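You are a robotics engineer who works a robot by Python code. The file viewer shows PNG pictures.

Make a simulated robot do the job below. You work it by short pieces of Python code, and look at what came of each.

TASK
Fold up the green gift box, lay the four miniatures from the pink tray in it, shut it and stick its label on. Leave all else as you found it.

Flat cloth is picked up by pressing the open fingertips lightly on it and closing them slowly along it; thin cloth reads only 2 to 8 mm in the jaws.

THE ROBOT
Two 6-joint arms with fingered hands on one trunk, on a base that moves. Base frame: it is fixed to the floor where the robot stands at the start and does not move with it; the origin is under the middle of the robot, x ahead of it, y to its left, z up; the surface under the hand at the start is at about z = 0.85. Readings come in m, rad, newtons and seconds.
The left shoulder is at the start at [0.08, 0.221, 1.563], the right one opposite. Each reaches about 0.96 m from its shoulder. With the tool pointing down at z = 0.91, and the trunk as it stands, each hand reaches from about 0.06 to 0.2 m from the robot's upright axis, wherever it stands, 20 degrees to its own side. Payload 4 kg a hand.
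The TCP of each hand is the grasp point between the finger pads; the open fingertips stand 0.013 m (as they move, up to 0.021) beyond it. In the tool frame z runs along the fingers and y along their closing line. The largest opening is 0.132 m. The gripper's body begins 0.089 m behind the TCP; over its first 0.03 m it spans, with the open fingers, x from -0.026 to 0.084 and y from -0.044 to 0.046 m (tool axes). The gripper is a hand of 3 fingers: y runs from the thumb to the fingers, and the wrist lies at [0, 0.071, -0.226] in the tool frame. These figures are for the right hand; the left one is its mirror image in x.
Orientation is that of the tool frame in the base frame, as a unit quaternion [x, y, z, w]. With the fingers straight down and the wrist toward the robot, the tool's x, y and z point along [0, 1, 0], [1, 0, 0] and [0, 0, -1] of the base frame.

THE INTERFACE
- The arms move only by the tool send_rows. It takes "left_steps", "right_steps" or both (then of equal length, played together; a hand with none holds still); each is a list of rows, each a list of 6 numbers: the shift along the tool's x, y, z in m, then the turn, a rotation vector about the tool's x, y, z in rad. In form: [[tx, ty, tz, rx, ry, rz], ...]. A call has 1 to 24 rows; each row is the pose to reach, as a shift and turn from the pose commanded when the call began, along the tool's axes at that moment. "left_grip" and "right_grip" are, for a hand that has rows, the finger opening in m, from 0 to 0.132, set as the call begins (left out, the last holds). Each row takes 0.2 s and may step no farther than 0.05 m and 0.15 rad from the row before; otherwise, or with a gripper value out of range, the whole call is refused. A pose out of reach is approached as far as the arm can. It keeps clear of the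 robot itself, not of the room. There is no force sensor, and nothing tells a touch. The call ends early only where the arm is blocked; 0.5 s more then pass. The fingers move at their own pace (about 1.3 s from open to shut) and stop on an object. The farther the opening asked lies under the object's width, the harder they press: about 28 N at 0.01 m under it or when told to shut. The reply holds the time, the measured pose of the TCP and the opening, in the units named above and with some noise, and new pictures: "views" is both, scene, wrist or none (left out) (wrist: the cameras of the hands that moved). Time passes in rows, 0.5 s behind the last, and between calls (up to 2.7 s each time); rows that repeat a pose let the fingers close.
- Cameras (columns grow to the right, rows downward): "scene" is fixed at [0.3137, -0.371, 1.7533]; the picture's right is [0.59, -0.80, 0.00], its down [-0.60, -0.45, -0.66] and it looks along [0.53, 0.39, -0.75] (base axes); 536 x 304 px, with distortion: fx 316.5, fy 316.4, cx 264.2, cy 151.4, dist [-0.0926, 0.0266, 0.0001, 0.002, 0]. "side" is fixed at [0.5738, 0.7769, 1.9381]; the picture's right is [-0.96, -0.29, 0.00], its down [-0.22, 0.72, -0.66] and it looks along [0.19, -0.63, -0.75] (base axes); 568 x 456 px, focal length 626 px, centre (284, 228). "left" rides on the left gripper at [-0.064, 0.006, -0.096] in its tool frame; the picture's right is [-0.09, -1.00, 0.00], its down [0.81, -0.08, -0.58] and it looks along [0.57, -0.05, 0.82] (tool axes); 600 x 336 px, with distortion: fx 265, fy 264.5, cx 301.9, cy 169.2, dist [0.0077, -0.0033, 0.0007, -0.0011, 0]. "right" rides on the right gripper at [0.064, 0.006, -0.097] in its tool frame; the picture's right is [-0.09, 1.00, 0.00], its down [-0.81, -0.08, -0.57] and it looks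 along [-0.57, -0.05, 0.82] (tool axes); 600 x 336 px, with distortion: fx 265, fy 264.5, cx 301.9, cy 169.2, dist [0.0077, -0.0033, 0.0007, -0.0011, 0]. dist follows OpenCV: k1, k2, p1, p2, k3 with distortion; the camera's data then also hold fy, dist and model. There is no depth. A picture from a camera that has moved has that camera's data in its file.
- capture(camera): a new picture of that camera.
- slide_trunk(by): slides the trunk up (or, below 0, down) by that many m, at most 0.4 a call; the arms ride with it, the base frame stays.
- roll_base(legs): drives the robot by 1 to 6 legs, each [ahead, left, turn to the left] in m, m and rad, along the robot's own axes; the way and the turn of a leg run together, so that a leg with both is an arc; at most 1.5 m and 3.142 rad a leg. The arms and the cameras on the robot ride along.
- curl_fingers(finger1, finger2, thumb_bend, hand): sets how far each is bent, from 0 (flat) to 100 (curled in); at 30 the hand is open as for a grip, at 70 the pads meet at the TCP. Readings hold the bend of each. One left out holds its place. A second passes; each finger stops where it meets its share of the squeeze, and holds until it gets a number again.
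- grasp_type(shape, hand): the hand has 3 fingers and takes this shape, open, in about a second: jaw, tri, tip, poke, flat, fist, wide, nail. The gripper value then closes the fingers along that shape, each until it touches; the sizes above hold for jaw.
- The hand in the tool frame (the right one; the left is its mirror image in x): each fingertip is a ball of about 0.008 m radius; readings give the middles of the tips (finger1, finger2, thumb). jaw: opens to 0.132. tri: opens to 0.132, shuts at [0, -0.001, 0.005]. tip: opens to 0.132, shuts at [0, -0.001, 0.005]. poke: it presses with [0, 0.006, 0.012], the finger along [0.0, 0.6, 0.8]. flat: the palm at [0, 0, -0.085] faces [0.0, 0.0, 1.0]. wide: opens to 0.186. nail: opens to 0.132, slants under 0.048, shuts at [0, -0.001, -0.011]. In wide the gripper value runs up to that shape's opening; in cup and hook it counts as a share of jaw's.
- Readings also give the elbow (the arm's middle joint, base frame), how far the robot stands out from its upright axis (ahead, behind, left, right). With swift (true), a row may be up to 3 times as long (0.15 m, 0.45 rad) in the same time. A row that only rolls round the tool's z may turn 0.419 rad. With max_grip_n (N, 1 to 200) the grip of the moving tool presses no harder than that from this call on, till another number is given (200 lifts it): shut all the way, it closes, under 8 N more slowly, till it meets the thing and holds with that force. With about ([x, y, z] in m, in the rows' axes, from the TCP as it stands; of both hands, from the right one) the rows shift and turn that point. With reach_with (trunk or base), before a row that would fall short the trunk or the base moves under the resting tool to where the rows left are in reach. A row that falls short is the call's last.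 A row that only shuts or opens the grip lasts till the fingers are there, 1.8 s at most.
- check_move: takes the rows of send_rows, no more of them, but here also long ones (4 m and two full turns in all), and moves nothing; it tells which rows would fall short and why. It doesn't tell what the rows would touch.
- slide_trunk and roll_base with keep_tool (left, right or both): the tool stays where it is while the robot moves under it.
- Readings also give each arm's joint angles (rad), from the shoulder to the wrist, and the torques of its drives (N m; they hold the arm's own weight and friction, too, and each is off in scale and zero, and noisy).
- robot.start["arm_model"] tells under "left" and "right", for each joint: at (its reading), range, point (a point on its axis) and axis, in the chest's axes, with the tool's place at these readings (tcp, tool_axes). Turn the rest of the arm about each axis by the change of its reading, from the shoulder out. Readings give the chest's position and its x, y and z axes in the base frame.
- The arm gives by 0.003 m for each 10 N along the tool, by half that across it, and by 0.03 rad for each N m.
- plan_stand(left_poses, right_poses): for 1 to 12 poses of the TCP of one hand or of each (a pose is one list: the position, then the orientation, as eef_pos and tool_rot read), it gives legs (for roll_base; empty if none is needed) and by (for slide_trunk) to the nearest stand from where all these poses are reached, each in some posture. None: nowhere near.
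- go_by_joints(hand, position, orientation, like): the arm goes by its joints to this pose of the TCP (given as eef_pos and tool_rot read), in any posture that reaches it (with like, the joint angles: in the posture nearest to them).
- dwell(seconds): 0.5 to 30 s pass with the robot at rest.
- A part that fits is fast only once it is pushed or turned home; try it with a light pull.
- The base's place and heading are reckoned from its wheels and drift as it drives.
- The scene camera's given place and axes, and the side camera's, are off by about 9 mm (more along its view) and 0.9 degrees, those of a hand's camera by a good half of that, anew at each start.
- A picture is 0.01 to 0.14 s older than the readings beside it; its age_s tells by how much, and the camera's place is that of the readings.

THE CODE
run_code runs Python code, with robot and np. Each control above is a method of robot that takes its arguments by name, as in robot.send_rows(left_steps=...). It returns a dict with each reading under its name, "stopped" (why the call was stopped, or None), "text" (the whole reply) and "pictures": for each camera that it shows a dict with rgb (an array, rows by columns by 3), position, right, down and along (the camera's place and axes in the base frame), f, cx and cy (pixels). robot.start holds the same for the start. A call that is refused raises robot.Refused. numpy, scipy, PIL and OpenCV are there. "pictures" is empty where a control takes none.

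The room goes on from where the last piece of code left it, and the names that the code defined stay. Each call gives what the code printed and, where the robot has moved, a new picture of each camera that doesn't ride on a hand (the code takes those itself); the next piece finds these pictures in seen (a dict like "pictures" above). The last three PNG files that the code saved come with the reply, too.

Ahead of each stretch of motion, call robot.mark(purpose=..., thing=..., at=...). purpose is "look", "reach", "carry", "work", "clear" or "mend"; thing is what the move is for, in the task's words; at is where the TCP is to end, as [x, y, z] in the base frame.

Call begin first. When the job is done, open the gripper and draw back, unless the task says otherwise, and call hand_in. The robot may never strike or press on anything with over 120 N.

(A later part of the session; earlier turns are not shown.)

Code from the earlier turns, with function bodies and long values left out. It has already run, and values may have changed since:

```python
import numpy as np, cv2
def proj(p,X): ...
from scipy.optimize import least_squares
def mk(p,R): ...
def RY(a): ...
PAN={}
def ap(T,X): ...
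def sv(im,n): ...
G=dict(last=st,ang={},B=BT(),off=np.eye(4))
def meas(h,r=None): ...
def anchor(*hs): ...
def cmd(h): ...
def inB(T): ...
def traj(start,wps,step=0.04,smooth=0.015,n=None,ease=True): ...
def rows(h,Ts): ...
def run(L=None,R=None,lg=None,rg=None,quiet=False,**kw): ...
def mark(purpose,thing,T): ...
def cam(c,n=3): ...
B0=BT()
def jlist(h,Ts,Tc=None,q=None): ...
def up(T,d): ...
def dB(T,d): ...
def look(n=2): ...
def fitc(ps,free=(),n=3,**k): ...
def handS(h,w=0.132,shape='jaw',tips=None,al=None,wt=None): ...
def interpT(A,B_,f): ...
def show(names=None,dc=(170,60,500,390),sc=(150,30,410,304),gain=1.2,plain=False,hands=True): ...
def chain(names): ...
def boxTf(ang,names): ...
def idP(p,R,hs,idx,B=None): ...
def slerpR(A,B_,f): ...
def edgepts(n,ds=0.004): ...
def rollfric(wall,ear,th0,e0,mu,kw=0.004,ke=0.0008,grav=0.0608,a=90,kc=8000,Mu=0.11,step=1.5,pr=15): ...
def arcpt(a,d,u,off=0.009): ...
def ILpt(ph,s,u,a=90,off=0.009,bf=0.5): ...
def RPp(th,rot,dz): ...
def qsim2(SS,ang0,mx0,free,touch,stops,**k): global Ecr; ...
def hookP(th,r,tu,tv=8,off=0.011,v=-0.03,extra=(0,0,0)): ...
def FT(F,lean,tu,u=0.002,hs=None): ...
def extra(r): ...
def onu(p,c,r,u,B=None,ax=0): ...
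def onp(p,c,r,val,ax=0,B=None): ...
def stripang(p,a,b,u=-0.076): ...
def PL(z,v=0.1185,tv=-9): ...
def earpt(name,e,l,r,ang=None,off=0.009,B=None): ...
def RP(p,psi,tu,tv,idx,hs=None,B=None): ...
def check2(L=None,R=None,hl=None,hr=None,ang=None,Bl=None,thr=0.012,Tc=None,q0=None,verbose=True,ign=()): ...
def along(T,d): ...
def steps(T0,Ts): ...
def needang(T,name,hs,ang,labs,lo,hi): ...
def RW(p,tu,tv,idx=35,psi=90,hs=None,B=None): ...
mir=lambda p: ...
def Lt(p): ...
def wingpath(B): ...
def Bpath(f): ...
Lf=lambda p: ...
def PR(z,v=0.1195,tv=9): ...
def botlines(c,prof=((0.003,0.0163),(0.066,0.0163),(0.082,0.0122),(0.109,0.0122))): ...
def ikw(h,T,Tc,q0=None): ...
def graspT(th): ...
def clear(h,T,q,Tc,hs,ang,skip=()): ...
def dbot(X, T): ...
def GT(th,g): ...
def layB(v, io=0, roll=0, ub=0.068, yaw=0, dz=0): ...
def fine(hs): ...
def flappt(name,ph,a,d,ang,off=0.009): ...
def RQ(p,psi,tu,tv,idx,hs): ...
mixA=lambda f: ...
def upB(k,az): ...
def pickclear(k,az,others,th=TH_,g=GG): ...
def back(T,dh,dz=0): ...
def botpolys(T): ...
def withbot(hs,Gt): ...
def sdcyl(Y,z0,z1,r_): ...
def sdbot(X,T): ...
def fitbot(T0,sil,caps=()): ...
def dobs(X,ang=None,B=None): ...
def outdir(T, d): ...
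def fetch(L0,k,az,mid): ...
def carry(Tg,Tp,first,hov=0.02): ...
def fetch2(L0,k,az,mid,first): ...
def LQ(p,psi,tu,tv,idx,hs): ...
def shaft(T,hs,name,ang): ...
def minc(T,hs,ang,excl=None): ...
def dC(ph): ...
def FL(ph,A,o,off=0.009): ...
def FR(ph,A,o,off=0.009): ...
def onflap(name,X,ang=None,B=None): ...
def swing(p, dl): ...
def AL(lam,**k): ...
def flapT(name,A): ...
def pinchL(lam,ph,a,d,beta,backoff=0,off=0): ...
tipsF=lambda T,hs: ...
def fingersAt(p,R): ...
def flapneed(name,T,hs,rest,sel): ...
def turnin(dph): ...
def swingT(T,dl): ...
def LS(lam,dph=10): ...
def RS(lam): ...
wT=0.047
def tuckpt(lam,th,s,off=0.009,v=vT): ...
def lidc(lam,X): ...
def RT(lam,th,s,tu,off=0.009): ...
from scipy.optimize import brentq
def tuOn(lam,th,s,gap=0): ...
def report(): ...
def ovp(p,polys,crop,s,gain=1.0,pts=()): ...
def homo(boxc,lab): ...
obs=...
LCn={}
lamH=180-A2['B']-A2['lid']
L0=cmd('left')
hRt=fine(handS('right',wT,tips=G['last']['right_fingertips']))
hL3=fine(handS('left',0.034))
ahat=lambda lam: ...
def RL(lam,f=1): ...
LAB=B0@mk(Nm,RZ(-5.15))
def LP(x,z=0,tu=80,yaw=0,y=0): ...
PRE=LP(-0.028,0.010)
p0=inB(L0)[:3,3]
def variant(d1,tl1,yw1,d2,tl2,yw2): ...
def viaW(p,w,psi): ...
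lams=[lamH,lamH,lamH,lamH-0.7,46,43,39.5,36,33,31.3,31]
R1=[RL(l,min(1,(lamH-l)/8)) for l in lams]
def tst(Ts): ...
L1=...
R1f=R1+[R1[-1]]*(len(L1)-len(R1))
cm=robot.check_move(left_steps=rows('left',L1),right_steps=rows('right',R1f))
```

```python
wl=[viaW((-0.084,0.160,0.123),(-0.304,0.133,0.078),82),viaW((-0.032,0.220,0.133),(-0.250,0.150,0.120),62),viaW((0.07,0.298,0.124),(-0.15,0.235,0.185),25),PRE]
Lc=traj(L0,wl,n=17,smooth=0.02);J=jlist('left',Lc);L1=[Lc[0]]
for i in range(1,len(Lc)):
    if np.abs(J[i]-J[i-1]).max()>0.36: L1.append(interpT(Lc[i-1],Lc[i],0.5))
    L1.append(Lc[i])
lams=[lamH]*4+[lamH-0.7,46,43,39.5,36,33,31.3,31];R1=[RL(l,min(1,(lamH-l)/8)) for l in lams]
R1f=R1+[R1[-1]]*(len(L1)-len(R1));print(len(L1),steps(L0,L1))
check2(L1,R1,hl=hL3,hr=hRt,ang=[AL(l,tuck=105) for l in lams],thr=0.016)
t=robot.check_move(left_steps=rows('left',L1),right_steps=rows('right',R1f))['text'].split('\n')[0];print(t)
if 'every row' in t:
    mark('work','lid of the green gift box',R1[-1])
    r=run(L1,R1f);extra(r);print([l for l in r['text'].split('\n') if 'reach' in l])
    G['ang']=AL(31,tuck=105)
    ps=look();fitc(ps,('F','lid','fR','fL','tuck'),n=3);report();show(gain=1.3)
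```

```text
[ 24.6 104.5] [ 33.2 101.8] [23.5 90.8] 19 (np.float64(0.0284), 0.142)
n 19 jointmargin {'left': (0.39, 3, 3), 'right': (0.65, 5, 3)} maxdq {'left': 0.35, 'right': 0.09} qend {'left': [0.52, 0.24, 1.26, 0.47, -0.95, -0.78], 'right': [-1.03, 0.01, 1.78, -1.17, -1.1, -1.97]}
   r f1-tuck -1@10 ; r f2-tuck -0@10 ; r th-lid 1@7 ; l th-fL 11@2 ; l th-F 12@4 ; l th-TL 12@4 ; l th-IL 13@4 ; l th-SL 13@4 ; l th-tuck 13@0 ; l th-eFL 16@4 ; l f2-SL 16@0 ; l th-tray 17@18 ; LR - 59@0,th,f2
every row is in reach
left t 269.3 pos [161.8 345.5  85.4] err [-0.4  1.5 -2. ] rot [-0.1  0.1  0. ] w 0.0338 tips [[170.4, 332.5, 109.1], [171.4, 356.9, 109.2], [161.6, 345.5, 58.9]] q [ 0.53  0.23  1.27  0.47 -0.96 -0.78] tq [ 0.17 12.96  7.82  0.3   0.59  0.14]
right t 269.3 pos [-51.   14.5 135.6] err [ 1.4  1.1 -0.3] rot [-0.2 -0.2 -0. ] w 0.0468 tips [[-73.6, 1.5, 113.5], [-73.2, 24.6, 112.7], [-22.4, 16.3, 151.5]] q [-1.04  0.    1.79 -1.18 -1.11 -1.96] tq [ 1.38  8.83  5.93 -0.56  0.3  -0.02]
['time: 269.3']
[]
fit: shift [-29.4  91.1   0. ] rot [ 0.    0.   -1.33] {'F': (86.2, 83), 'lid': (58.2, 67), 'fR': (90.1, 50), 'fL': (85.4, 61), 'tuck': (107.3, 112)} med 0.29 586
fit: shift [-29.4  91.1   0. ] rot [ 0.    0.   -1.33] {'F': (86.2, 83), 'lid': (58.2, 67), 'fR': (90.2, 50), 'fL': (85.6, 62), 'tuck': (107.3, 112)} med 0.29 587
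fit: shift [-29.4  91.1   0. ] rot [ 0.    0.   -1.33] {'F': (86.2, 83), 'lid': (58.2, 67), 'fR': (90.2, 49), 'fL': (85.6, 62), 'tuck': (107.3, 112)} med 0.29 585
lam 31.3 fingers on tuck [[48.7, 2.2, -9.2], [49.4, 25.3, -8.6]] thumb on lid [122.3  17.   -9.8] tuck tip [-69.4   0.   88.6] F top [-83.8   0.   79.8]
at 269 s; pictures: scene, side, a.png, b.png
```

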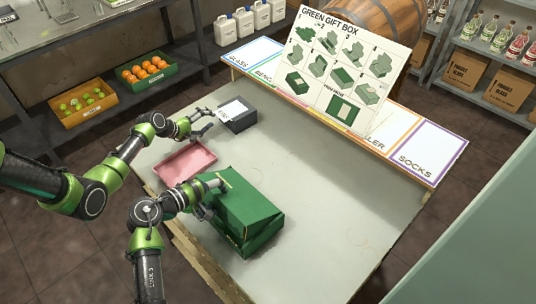

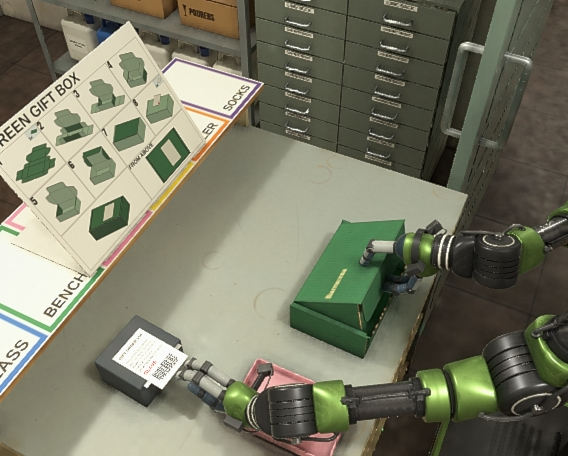

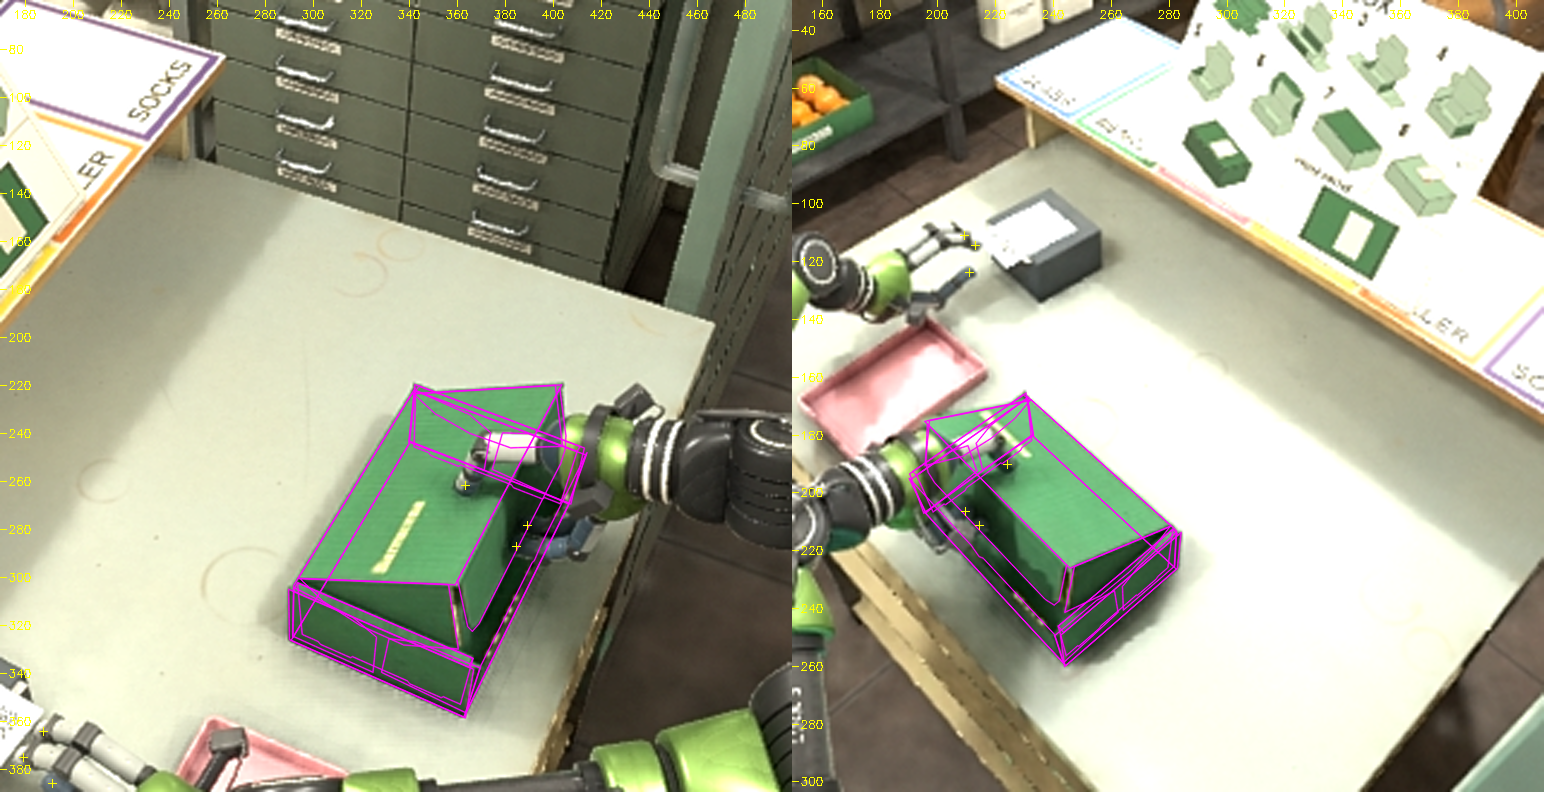

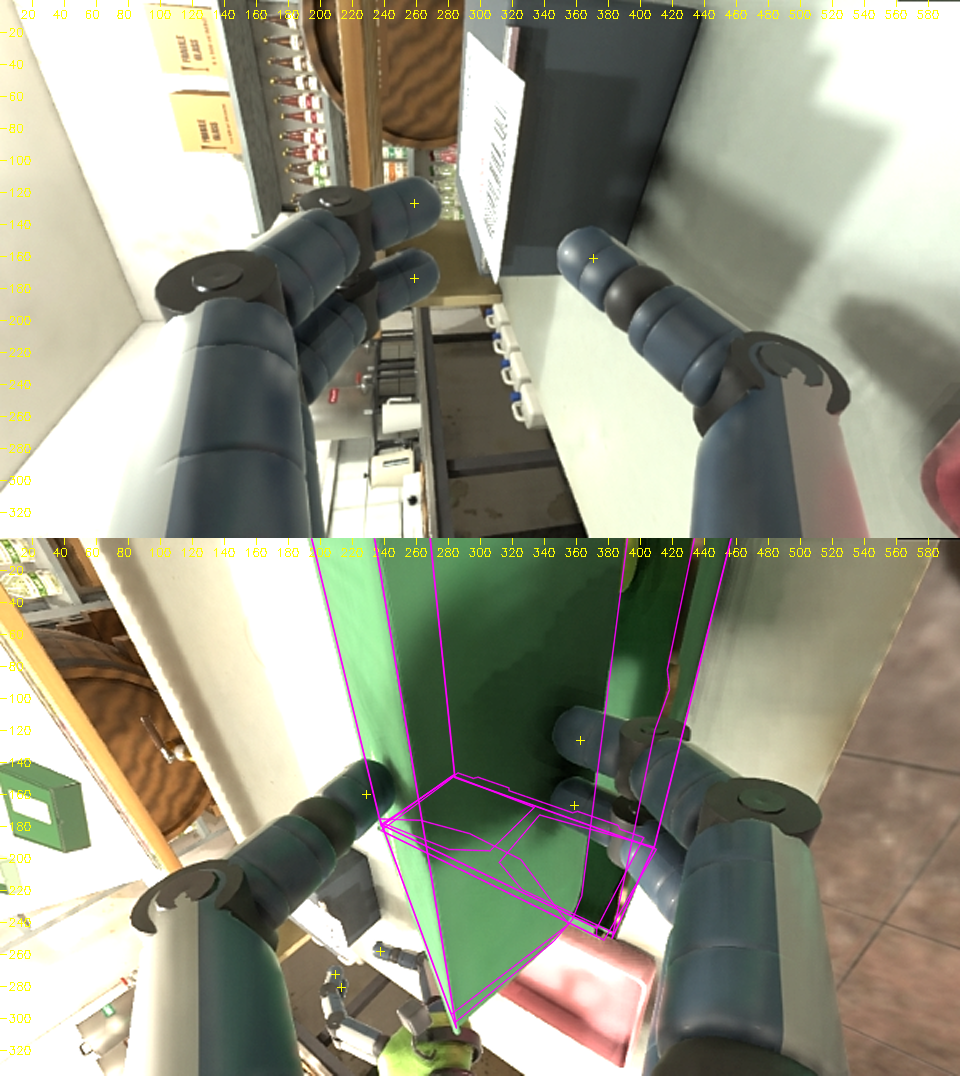

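```python
Bf=G['B'].copy();Bi=np.linalg.inv(Bf);A2=dict(G['ang']);lamH=180-A2['B']-A2['lid'];anchor('right');R0=cmd('right')
hRt=fine(handS('right',wT));th0=ap(inB(R0),hRt[0][35,:3]);c0=lidc(lamH,th0);print(np.round(c0*1000,1))
Rr0=inB(R0)[:3,:3];tu0=np.degrees(np.arcsin(Rr0[0,2]))
def RP(lam,tu):
    a=c0[0]-0.008*np.radians((lamH-lam)-(tu-tu0));p=ap(boxTf(AL(lam),chain(['lid']))['lid'],[0.157+a,c0[1],-0.0095])
    return idP(p,RY(-(tu-tu0))@Rr0,hRt,35,Bf)
seq=[(29.5,tu0+1.8),(26.8,tu0+4.5),(24.7,tu0+6.2),(23,tu0+3),(20.5,tu0-4),(17,tu0-11),(13,tu0-17),(9,tu0-22),(5,tu0-25),(2,tu0-26),(0,tu0-26),(-1,tu0-26)]
R2=[RP(*s) for s in seq];print(steps(R0,R2),tu0)
def thW(lam): # tuck angle with its tip on the front wall
    return brentq(lambda t:(lambda p:p[0]+0.0785+0.0665*p[2]-0.002)(ap(boxTf(AL(lam,tuck=t),chain(['tuck']))['tuck'],[0.381,0,0])),80,115)
AA=[AL(l,tuck=107 if i<4 else thW(l)) for i,(l,t) in enumerate(seq)]
for T,A in zip(R2,AA): print(tipsF(T,hRt),round(A['tuck']),np.round(ap(boxTf(A,chain(['tuck']))['tuck'],[0.381,0,0])*1000))
check2(None,R2,hr=hRt,ang=AA,thr=0.015)
print(robot.check_move(right_steps=rows('right',R2))['text'].split('\n')[0])
```

```text
[122.5  16.8   9.9]
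(np.float64(0.0066), 0.122) 36.29869180572003
[[-73.0, 2.0, 108.0], [-74.0, 26.0, 108.0], [-24.0, 17.0, 148.0]] 107 [-70.   0.  84.]
[[-74.0, 2.0, 101.0], [-75.0, 26.0, 101.0], [-27.0, 17.0, 143.0]] 107 [-70.   0.  77.]
[[-75.0, 2.0, 96.0], [-76.0, 26.0, 96.0], [-29.0, 17.0, 139.0]] 107 [-70.   0.  72.]
[[-78.0, 2.0, 95.0], [-79.0, 26.0, 95.0], [-30.0, 17.0, 136.0]] 107 [-70.   0.  67.]
[[-84.0, 2.0, 96.0], [-85.0, 26.0, 96.0], [-32.0, 17.0, 131.0]] 98 [-81.   0.  63.]
[[-89.0, 2.0, 95.0], [-90.0, 26.0, 95.0], [-33.0, 17.0, 123.0]] 97 [-80.   0.  53.]
[[-93.0, 2.0, 93.0], [-94.0, 26.0, 93.0], [-35.0, 17.0, 115.0]] 96 [-79.   0.  42.]
[[-96.0, 2.0, 90.0], [-97.0, 26.0, 90.0], [-35.0, 17.0, 107.0]] 94 [-79.   0.  32.]
[[-97.0, 2.0, 85.0], [-99.0, 26.0, 86.0], [-36.0, 17.0, 99.0]] 92 [-78.   0.  21.]
[[-98.0, 2.0, 81.0], [-99.0, 26.0, 81.0], [-36.0, 17.0, 93.0]] 89 [-77.   0.  13.]
[[-98.0, 2.0, 77.0], [-99.0, 26.0, 77.0], [-37.0, 17.0, 89.0]] 88 [-77.   0.   8.]
[[-98.0, 2.0, 75.0], [-99.0, 26.0, 75.0], [-37.0, 17.0, 87.0]] 87 [-77.   0.   5.]
n 12 jointmargin {'left': (1.06, 4, 11), 'right': (0.74, 4, 8)} maxdq {'left': 0.0, 'right': 0.17} qend {'left': [0.52, 0.24, 1.26, 0.47, -0.95, -0.78], 'right': [-0.9, 0.11, 1.72, -0.67, -1.25, -2.23]}
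   r f1-tuck -1@0 ; r f2-tuck -0@0 ; r th-lid 0@0 ; r f1-F 6@11 ; r f2-F 6@9 ; l th-tray 17@0 ; LR - 53@2,elbow,wrist
every row is in reach
at 269 s; pictures: scene, side
```

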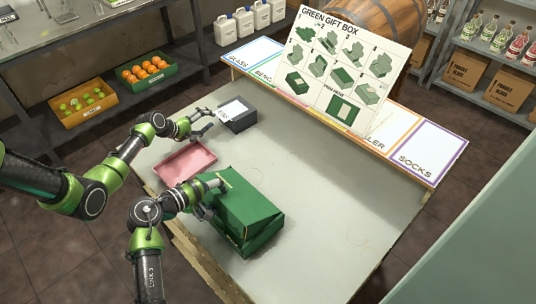

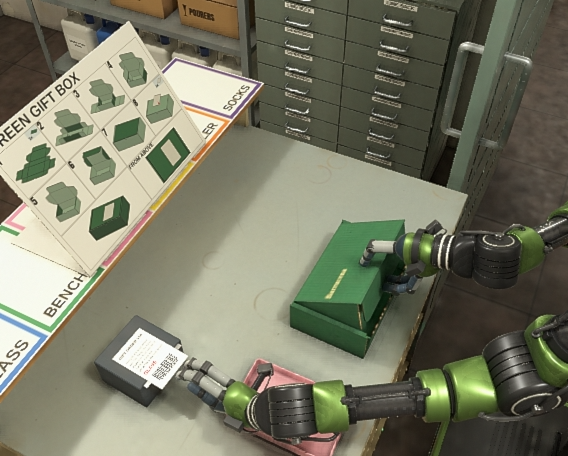

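```python
def RP(lam,tu):
    a=c0[0]-0.005*np.radians((lamH-lam)-(tu-tu0));p=ap(boxTf(AL(lam),chain(['lid']))['lid'],[0.157+a,c0[1],-0.0095])
    return idP(p,RY(-(tu-tu0))@Rr0,hRt,35,Bf)
seq=[(29.5,tu0+1.8),(26.8,tu0+4.5),(24.7,tu0+6.2),(23,tu0+2.5),(20.5,tu0-5),(17,tu0-13),(13,tu0-20.5),(9,tu0-26.5),(5,tu0-31),(2,tu0-33),(0,tu0-33.5),(-1,tu0-33.5)]
R2=[RP(*s) for s in seq];print(steps(R0,R2))
check2(None,R2,hr=hRt,ang=AA,thr=0.015)
mark('work','lid of the green gift box',R2[-1])
r=run(R=R2);print([l for l in r['text'].split('\n') if 'reach' in l])
G['ang']=AL(0,tuck=88)
ps=look();fitc(ps,('F','lid'),n=3,skip=('tuck','fL','fR'));report();show(gain=1.3,names=['lid','F','SL','SR','TL','TR'])
```

```text
(np.float64(0.0066), 0.14)
n 12 jointmargin {'left': (1.06, 4, 11), 'right': (0.66, 4, 9)} maxdq {'left': 0.0, 'right': 0.18} qend {'left': [0.52, 0.24, 1.26, 0.47, -0.95, -0.78], 'right': [-0.85, 0.15, 1.71, -0.53, -1.33, -2.32]}
   r f1-tuck -1@0 ; r f2-tuck -0@0 ; r th-lid 0@0 ; r f2-F 7@3 ; r f1-F 9@3 ; l th-tray 17@0 ; LR - 53@2,elbow,wrist
right t 272.0 pos [-69.9  15.5  91.1] err [1.7 0.2 1.8] rot [ 0.1 -0.4 -0.1] w 0.0463 tips [[-99.2, 2.2, 84.1], [-101.0, 25.6, 84.0], [-37.2, 17.2, 88.8]] q [-0.86  0.15  1.72 -0.55 -1.34 -2.31] tq [-0.2   9.75  4.47  0.37 -0.02  0.04]
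[]
fit: shift [-28.9  90.9   0. ] rot [ 0.    0.   -1.33] {'F': (86.0, 113), 'lid': (89.6, 63)} med 0.29 437
fit: shift [-28.9  90.9   0. ] rot [ 0.    0.   -1.33] {'F': (86.0, 113), 'lid': (89.6, 63)} med 0.3 437
fit: shift [-28.8  90.9   0. ] rot [ 0.    0.   -1.35] {'F': (86.0, 113), 'lid': (89.6, 63)} med 0.3 439
lam -0.0 fingers on tuck [[-3.7, 2.4, -25.8], [-3.6, 25.8, -27.6]] thumb on lid [115.7  17.4  -9.3] tuck tip [-76.6  -0.    7.5] F top [-84.    0.   79.8]
at 272 s; pictures: scene, side, a.png, b.png
```

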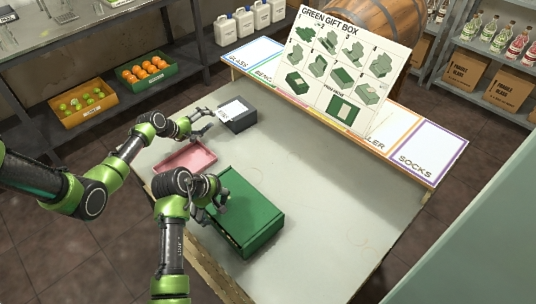

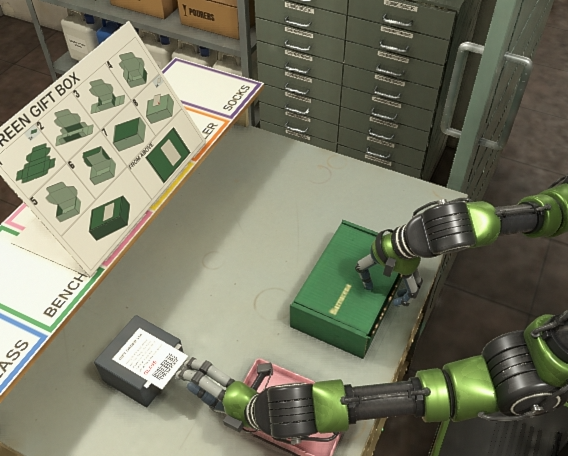

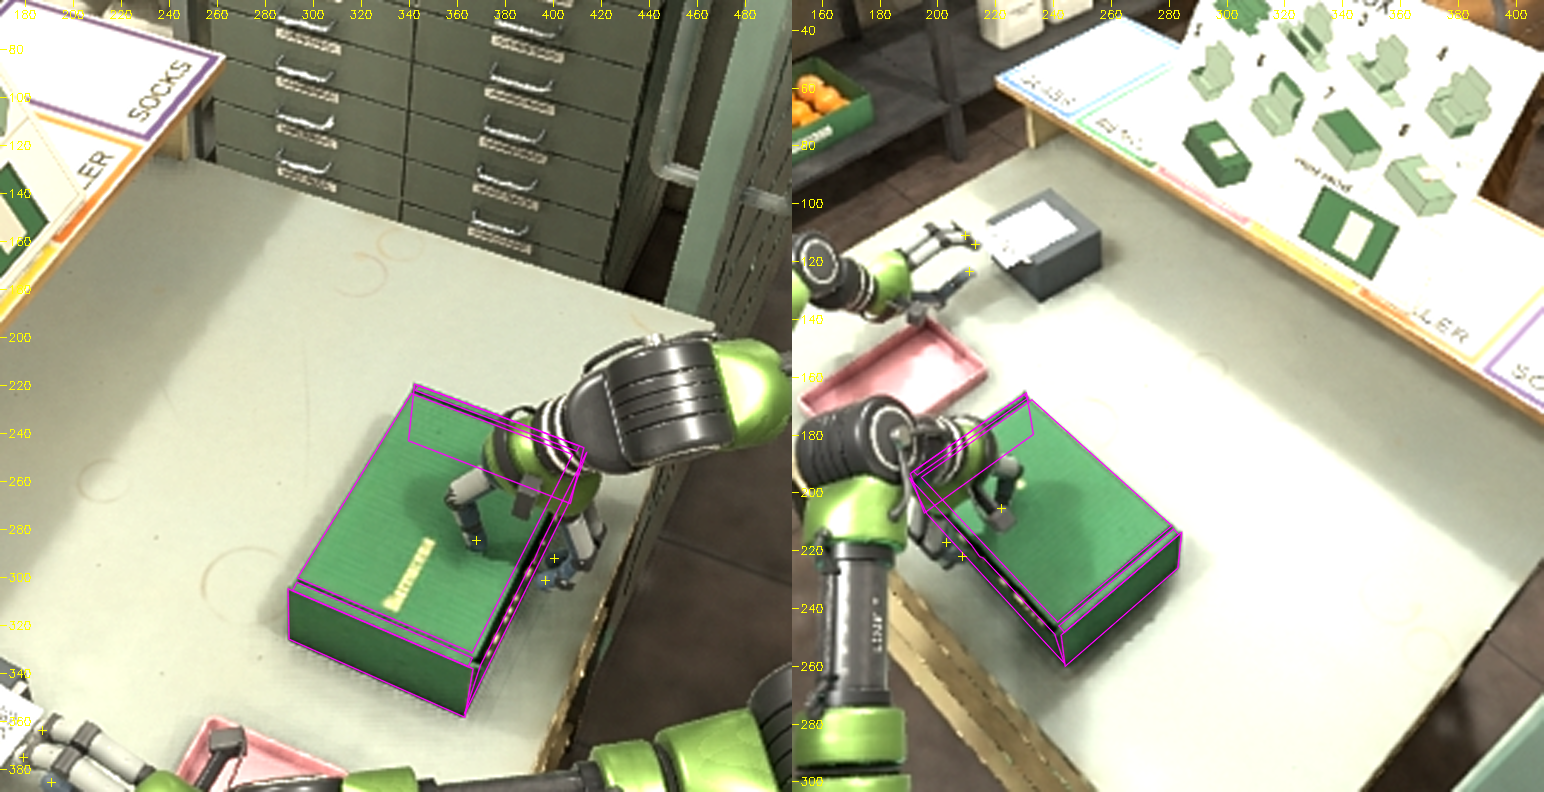

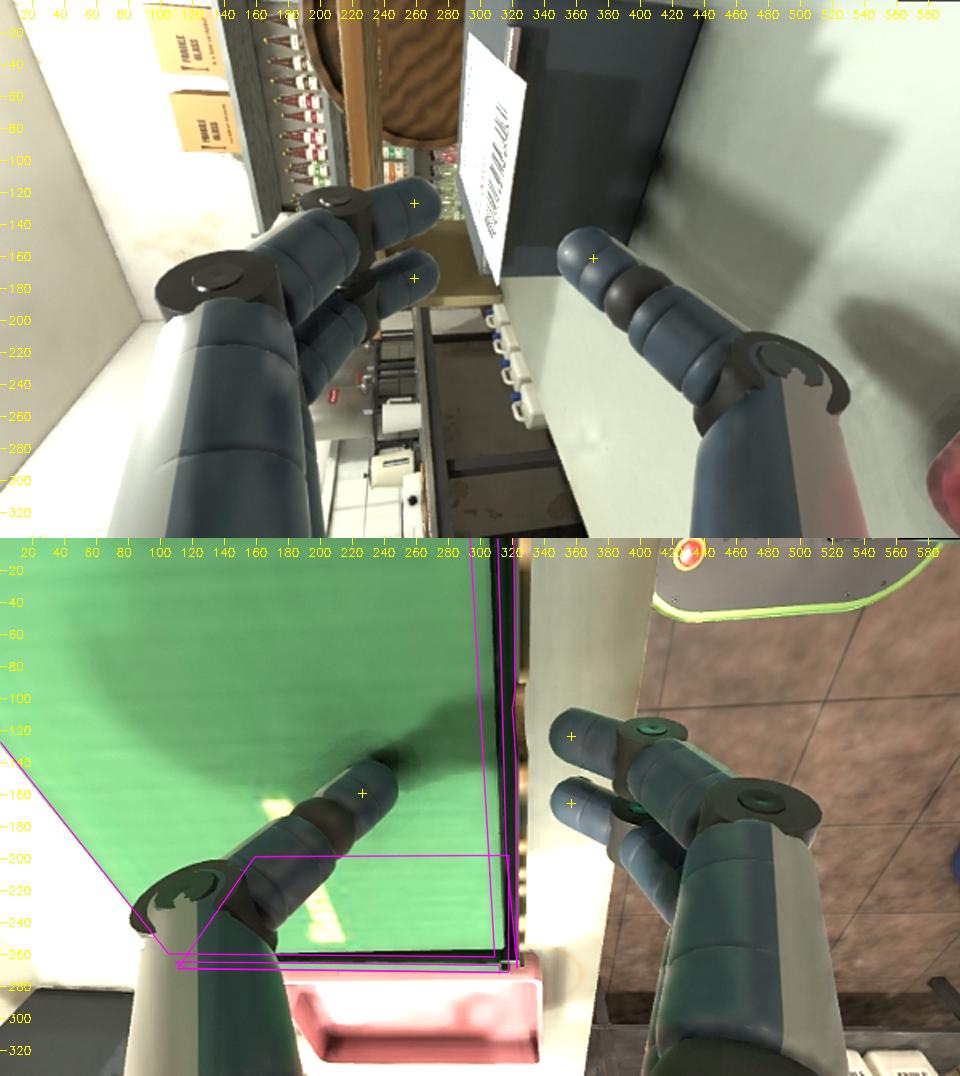

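```python
anchor('left');P=G['ps'];P['left']=cam('left',4)
LW=ap(B0,np.array([LCn[k] for k in('FR','FL','NL','NR')]))
a=ovp(P['left'],[],(270,5,350,100),8,0.8,LW);b=ovp(P['left'],[],(270,105,350,200),8,0.8,LW);sv(np.hstack([a,b]),'a.png')
print([np.round(proj(P['left'],x),1).tolist() for x in LW])
```

```text
[[291.9, 19.7], [286.6, 107.6], [310.6, 180.8], [328.7, 50.5]]
at 272 s; pictures: a.png
```

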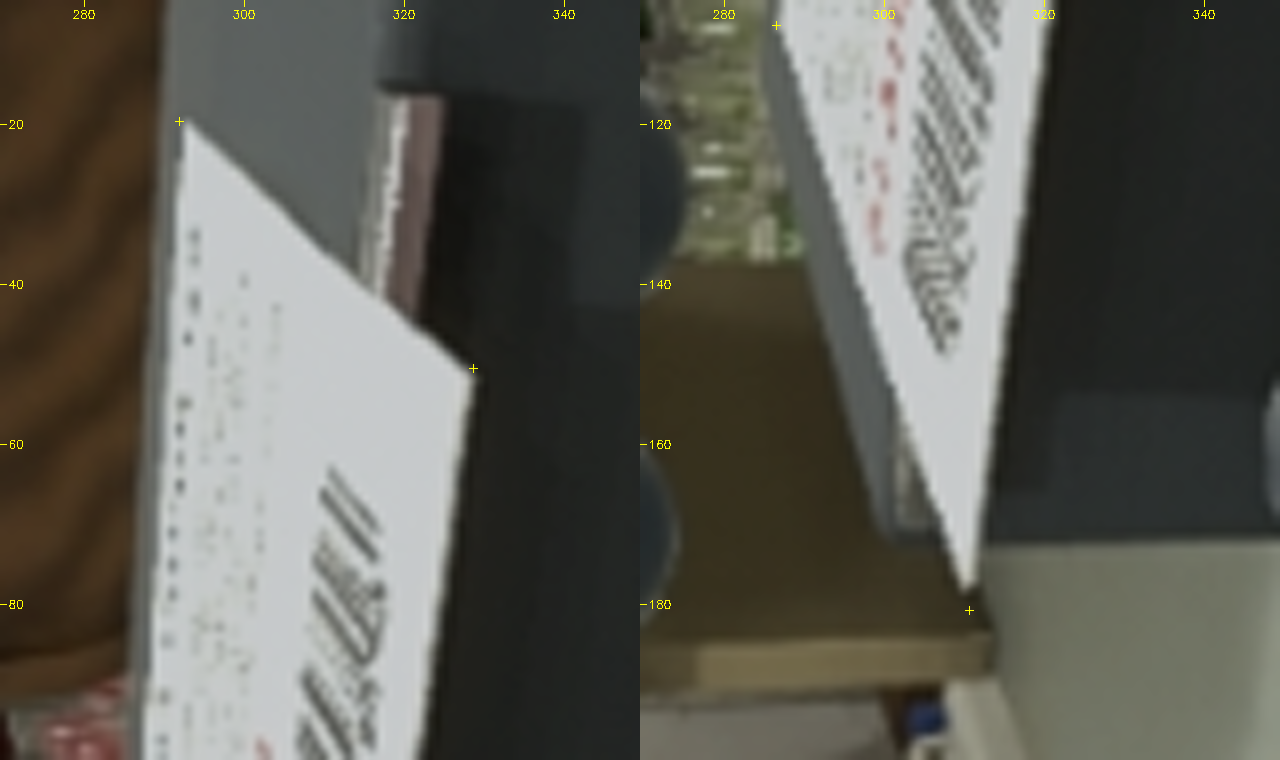

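```python
iL=np.linalg.inv(LAB)
for nm,o in(('bar right end, front',{'left':(325,16),'side':(181,346),'scene':(232,121)}),('bar right end, top',{'left':(317,16),'side':(177.5,343),'scene':(232.5,119.5)})):
    s=least_squares(lambda X:np.concatenate([proj(P[c],ap(LAB,X[None]))[0]-o[c] for c in o]),[0.03,-0.05,0]);print(nm,np.round(s.x*1000,1),np.round(s.fun,1))
obs2={'FR':(292.6,19.3),'FL':(286.6,107),'NL':(310.5,179.8),'NR':(328.7,51.3)}
for k in obs:
    o={'side':obs[k]['side'],'scene':obs[k]['scene'],'left':obs2[k]}
    s=least_squares(lambda X:np.concatenate([proj(P[c],ap(LAB,X[None]))[0]-o[c] for c in o]),[0.03,-0.05,0]);print(k,np.round(s.x*1000,1),np.round(s.fun,1))
Bf=G['B'].copy();Bi=np.linalg.inv(Bf);A2=dict(G['ang'])
LEN=0.1145;ZL=0.0806;UC=0.001;VC=-0.0195
def labelAt(al,dz=0): # label frame with its far edge on the lid, tilted by al
    R=RY(al);far=np.array([UC+LEN/2,VC,ZL+dz]);return Bf@mk(far-R@[LEN,0,0],R)
hL0=fine(handS('left',0.0));hL1=fine(handS('left',0.012))
RPIN=RQ((UC+LEN/2-0.010,VC,ZL+0.011),178,8,0,[11,23],hRt)
for yaw in(0,-15,-25):
  for al in(17,):
    Tp=labelAt(al)@iL@LP(0.011,0,tu=90,yaw=yaw)
    print('yaw',yaw,np.round(inB(Tp)[:3,3],3))
    path=traj(cmd('left'),[dB(cmd('left'),(-0.05,-0.05,0.06)),dB(Tp,(0,0.05,0.05)),Tp],n=16)
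    q=check2(path,traj(cmd('right'),[up(RPIN,0.04),RPIN],n=16),hl=hL0,hr=hRt,verbose=False)
    check2([Tp],[RPIN],hl=hL0,hr=hRt,thr=0.015,q0=q,ign=[(h,k) for h in'lr' for k in('tuck','fL','fR')])
    print(robot.check_move(left_steps=rows('left',path+[dB(Tp,(-0.03,0,0.0))]),right_steps=rows('right',traj(cmd('right'),[up(RPIN,0.04),RPIN],n=16)+[RPIN]))['text'].split('\n')[0][:250])
```

```text
bar right end, front [ 26.  -49.4  -2.9] [ 0.2  0.1 -0.2 -0.9 -1.  -0.1]
bar right end, top [ 32.8 -48.6  -0.2] [ 0.  -0.  -0.1 -0.  -0.2 -0.1]
FR [114.3 -38.1   0.8] [-0.1  0.2 -0.2 -0.3  0.  -0.1]
FL [115.8  37.5   1.1] [ 0.3 -0.8  0.6 -0.2  0.2  0.5]
NL [ 0.4 37.7  0.2] [-0.  -0.9  0.5 -0.4  0.2  0.3]
NR [ -0.2 -37.8   0.1] [-0.1  0.1 -0.4 -0.5  0.1 -0.1]
yaw 0 [-0.046 -0.019  0.112]
n 1 jointmargin {'left': (0.52, 2, 0), 'right': (0.61, 5, 0)} maxdq {'left': 0.0, 'right': 0.0} qend {'left': [-0.62, -0.37, 2.04, -0.33, -1.19, 0.64], 'right': [-0.62, 0.36, 1.43, -0.54, -1.14, -2.39]}
   l th-F -3@0 ; l th-lid 2@0 ; r f1-lid 3@0 ; r f2-lid 3@0 ; LR - 39@0,wrist,fore
every row is in reach
yaw -15 [-0.045 -0.018  0.112]
n 1 jointmargin {'left': (0.49, 2, 0), 'right': (0.61, 5, 0)} maxdq {'left': 0.0, 'right': 0.0} qend {'left': [-0.38, -0.43, 2.07, 0.01, -1.05, 0.11], 'right': [-0.62, 0.36, 1.43, -0.54, -1.14, -2.39]}
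   l th-F -4@0 ; l th-lid 1@0 ; r f1-lid 3@0 ; r f2-lid 3@0 ; LR - 43@0,f2,f2
every row is in reach
yaw -25 [-0.045 -0.017  0.112]
n 1 jointmargin {'left': (0.51, 2, 0), 'right': (0.61, 5, 0)} maxdq {'left': 0.0, 'right': 0.0} qend {'left': [-0.2, -0.42, 2.05, 0.28, -1.08, -0.28], 'right': [-0.62, 0.36, 1.43, -0.54, -1.14, -2.39]}
   l th-F -2@0 ; l th-lid -1@0 ; r f1-lid 3@0 ; r f2-lid 3@0 ; LR - 42@0,f2,f2
every row is in reach
at 272 s; pictures: scene, side
```

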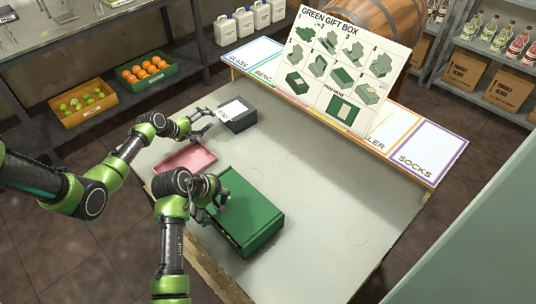

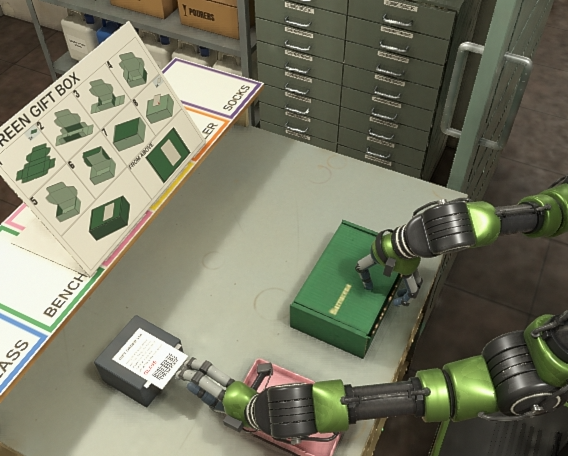

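```python
L0=cmd('left');GP=LP(0.0115,0.0,tu=85,yaw=-8)
Lg=traj(L0,[LP(-0.008,0.003,tu=83,yaw=-5),GP],n=4,smooth=0.005);print(steps(L0,Lg))
check2(Lg,None,hl=hL3,thr=0.02,ign=[('r',k) for k in PAN])
mark('reach','label',GP)
r=run(L=Lg);print(np.round(ap(iL@meas('left'),r['left_fingertips'])*1000,1))
p=cam('left',2);sv(ovp(p,[LW],(150,0,500,260),3.6,0.9),'a.png')
```

```text
(np.float64(0.0153), 0.056)
n 4 jointmargin {'left': (0.88, 2, 3), 'right': (0.67, 4, 0)} maxdq {'left': 0.13, 'right': 0.0} qend {'left': [0.53, 0.41, 0.92, 0.71, -0.84, -1.12], 'right': [-0.85, 0.15, 1.71, -0.53, -1.34, -2.32]}
   l th-disp 15@3 ; l th-tray 16@0 ; l th-table 19@3 ; l body-tray 23@3 ; l f2-disp 24@3 ; l f1-disp 27@3 ; LR - 110@3,elbow,wrist
left t 273.4 pos [203.6 342.1  76.6] err [ 1.8 -1.2 -0.3] rot [-0.  -0.1 -0.1] w 0.0338 tips [[208.2, 328.4, 101.1], [212.6, 352.4, 101.1], [205.8, 341.6, 50.2]] q [ 0.54  0.4   0.93  0.72 -0.85 -1.12] tq [ 0.13 15.5   7.53  0.4   0.23  0.13]
[[ 13.8 -13.8  24.6]
 [ 16.7  10.4  24.6]
 [ 10.6  -0.8 -26.3]]
at 273 s; pictures: scene, side, a.png
```

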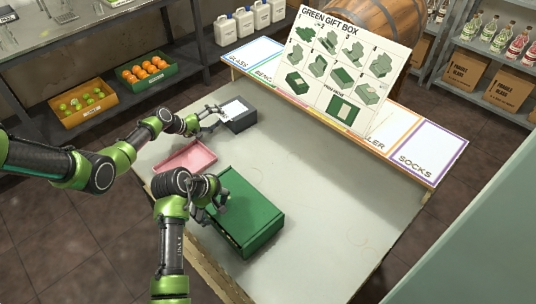

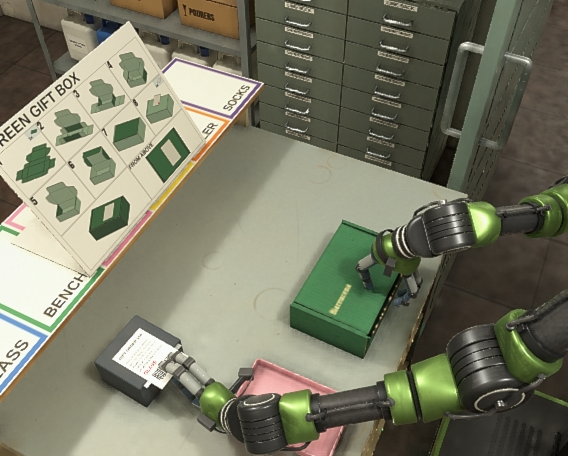

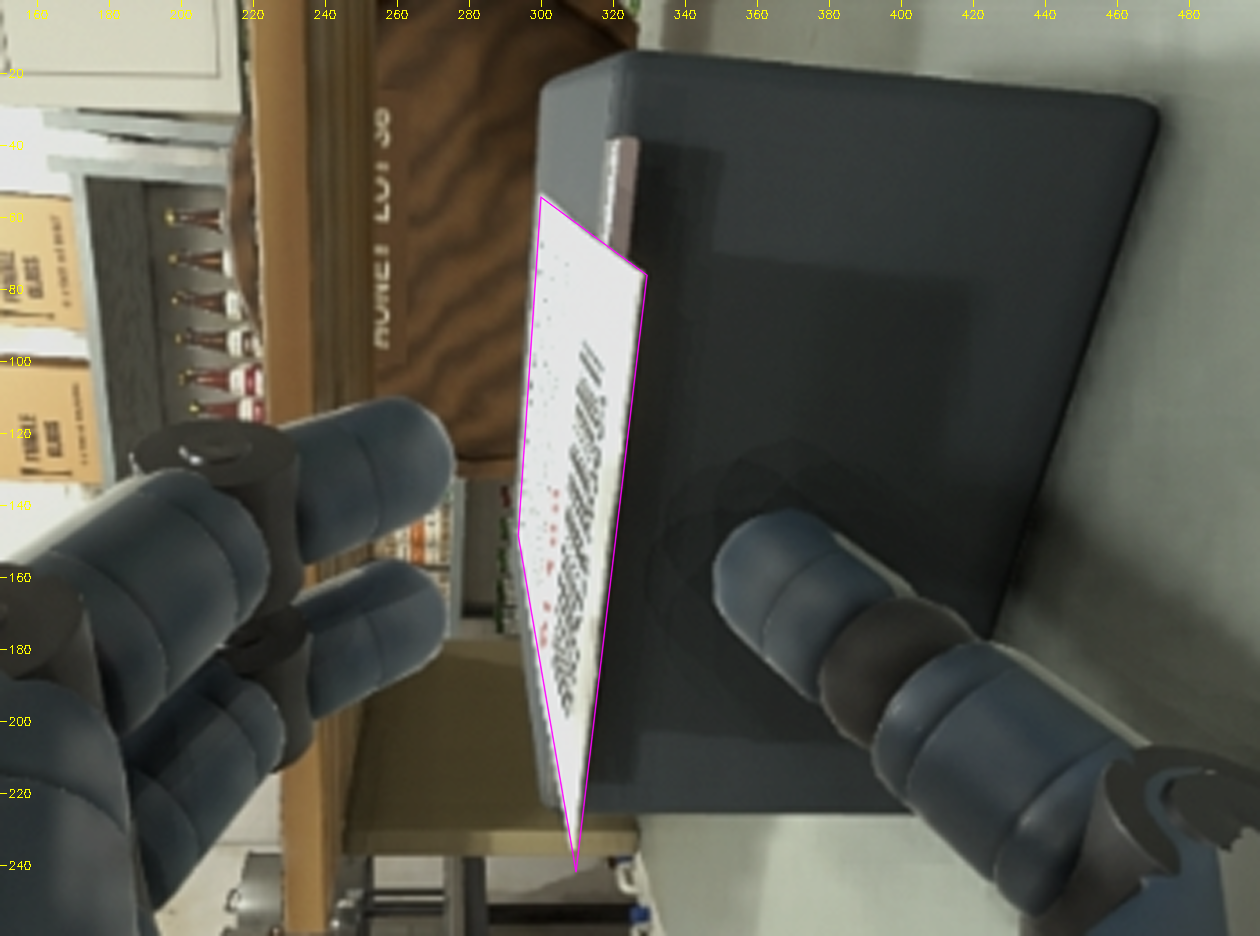

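```python
r=run(L=[cmd('left')],lg=0.0);print(r['left_bend'],np.round(np.array(r['left_fingertips'])*1000,1).tolist());print(np.round(ap(iL@meas('left'),r['left_fingertips'])*1000,1))
p=cam('left',2);s_=cam('side',2);a=ovp(p,[],(200,0,440,260),3.4,0.9,LW);b=ovp(s_,[],(85,305,215,425),884/120,0.9,LW);h=min(a.shape[0],b.shape[0]);sv(np.hstack([a[:h],b[:h]]),'a.png')
```

```text
left t 275.5 pos [203.9 342.6  77.3] err [ 2.1 -0.7  0.4] rot [-0.  -0.2 -0. ] w 0.0 tips [[206.5, 329.9, 83.4], [212.0, 352.7, 83.3], [206.8, 341.9, 72.4]] q [ 0.53  0.4   0.93  0.71 -0.85 -1.12] tq [ 1.52 12.59  6.96  0.06 -0.07  0.09]
[71.0, 71.0, 72.0] [[-12.0, 6.5, 4.6], [11.5, 6.5, 5.4], [-0.1, -4.6, 3.4]]
[[ 12.1 -12.4   6.9]
 [ 16.1  10.7   6.8]
 [ 11.6  -0.4  -4.1]]
at 276 s; pictures: scene, side, a.png
```

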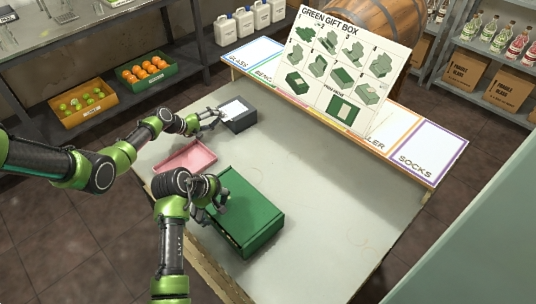

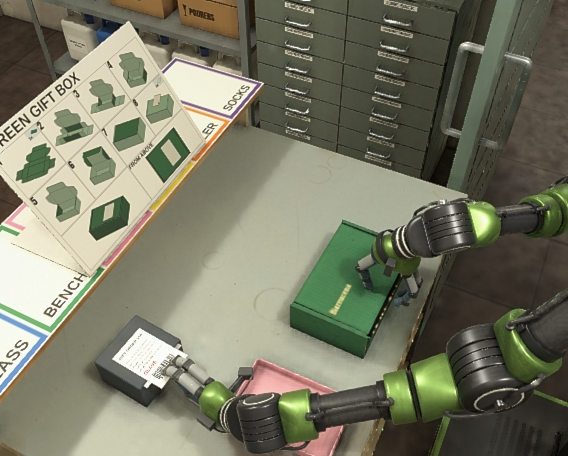

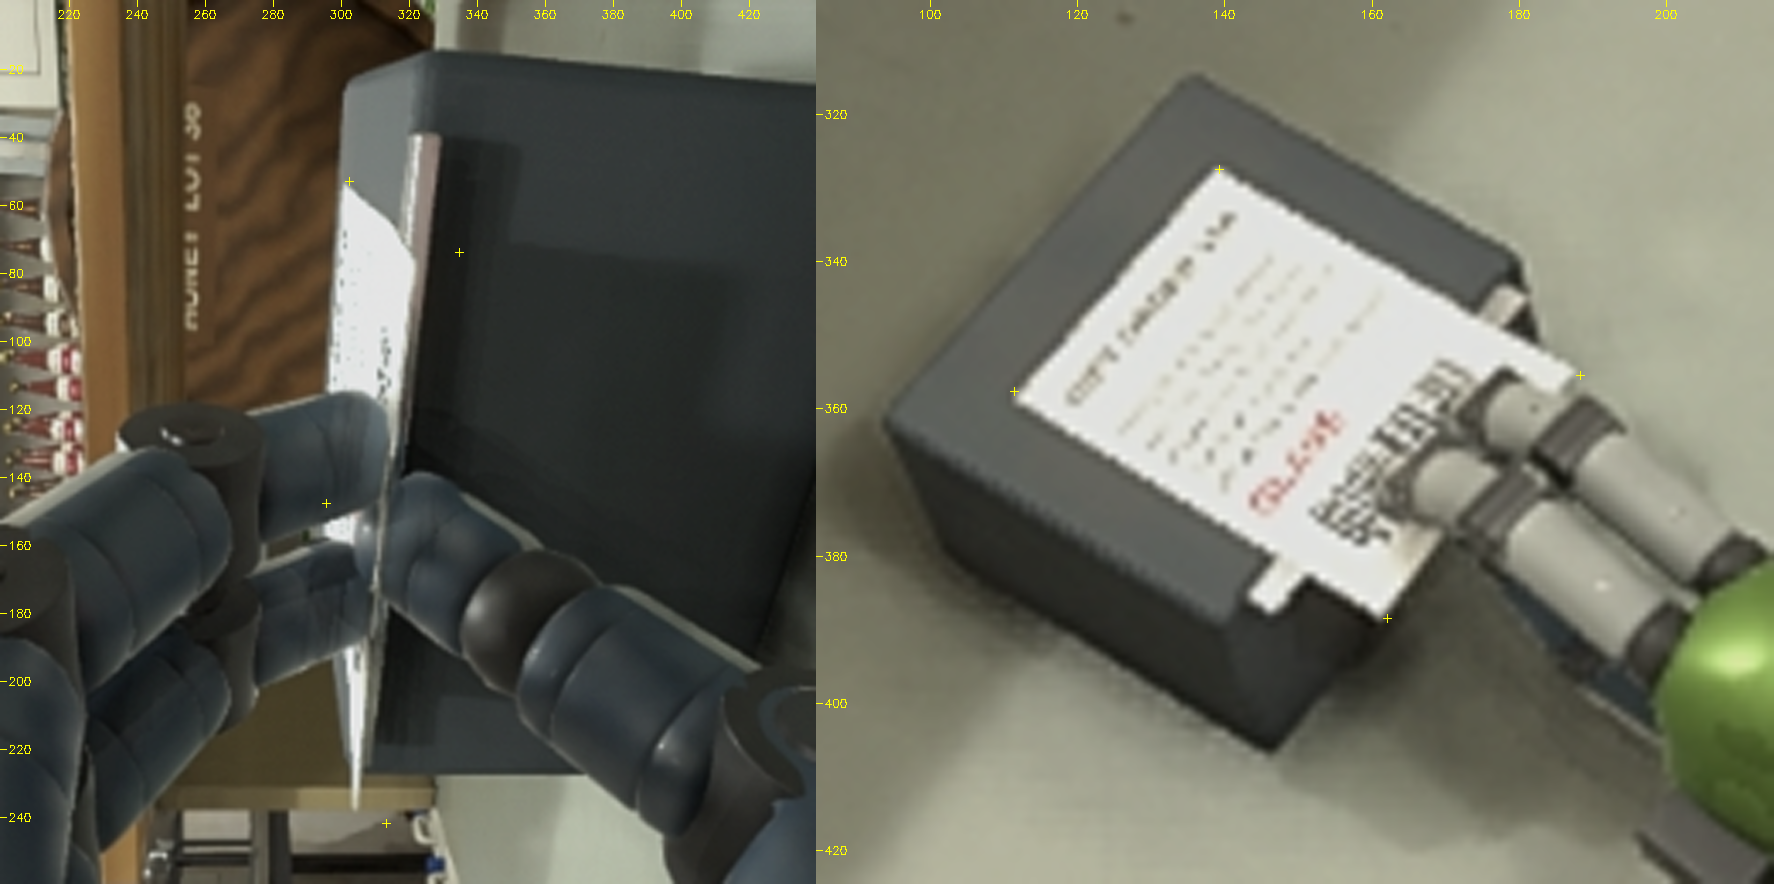

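```python
L0=cmd('left');dl=lambda T,d:(lambda U:(U.__setitem__((slice(0,3),3),T[:3,3]+LAB[:3,:3]@np.array(d,float)),U)[1])(T.copy())
Lp=[dl(L0,d) for d in((-0.002,0,0.003),(-0.007,0,0.009),(-0.015,0,0.018),(-0.026,0,0.030),(-0.040,0,0.044),(-0.052,-0.002,0.056),(-0.058,-0.004,0.062))]
mark('carry','label',Lp[-1])
r=run(L=Lp);print(r['left_bend'],np.round(np.array(r['left_fingertips'])*1000,1).tolist())
ps=look();P=G['ps']
a=ovp(P['left'],[],(200,0,480,260),3.2,0.9);b=ovp(P['side'],[],(85,290,235,425),832/135,0.9,LW);h=min(a.shape[0],b.shape[0]);sv(np.hstack([a[:h],b[:h]]),'a.png')
a=ovp(P['scene'],[],(170,70,270,150),9,0.8);b=ovp(P['right'],[],(60,230,300,336),720/106,0.8);h=min(a.shape[0],b.shape[0]);sv(a,'b.png')
```

```text
left t 277.5 pos [146.5 343.3 139.5] err [2.8 0.4 0.6] rot [-0.   0.  -0.2] w 0.0 tips [[149.1, 330.5, 145.6], [154.7, 353.3, 145.5], [147.8, 343.1, 134.6]] q [ 0.6   0.21  1.4   0.62 -1.11 -0.97] tq [ 0.83 11.82  8.49  0.62  0.37  0.05]
[71.0, 71.0, 73.0] [[-12.0, 6.5, 4.6], [11.5, 6.5, 5.4], [0.1, -4.8, 1.7]]
at 277 s; pictures: scene, side, a.png, b.png
```

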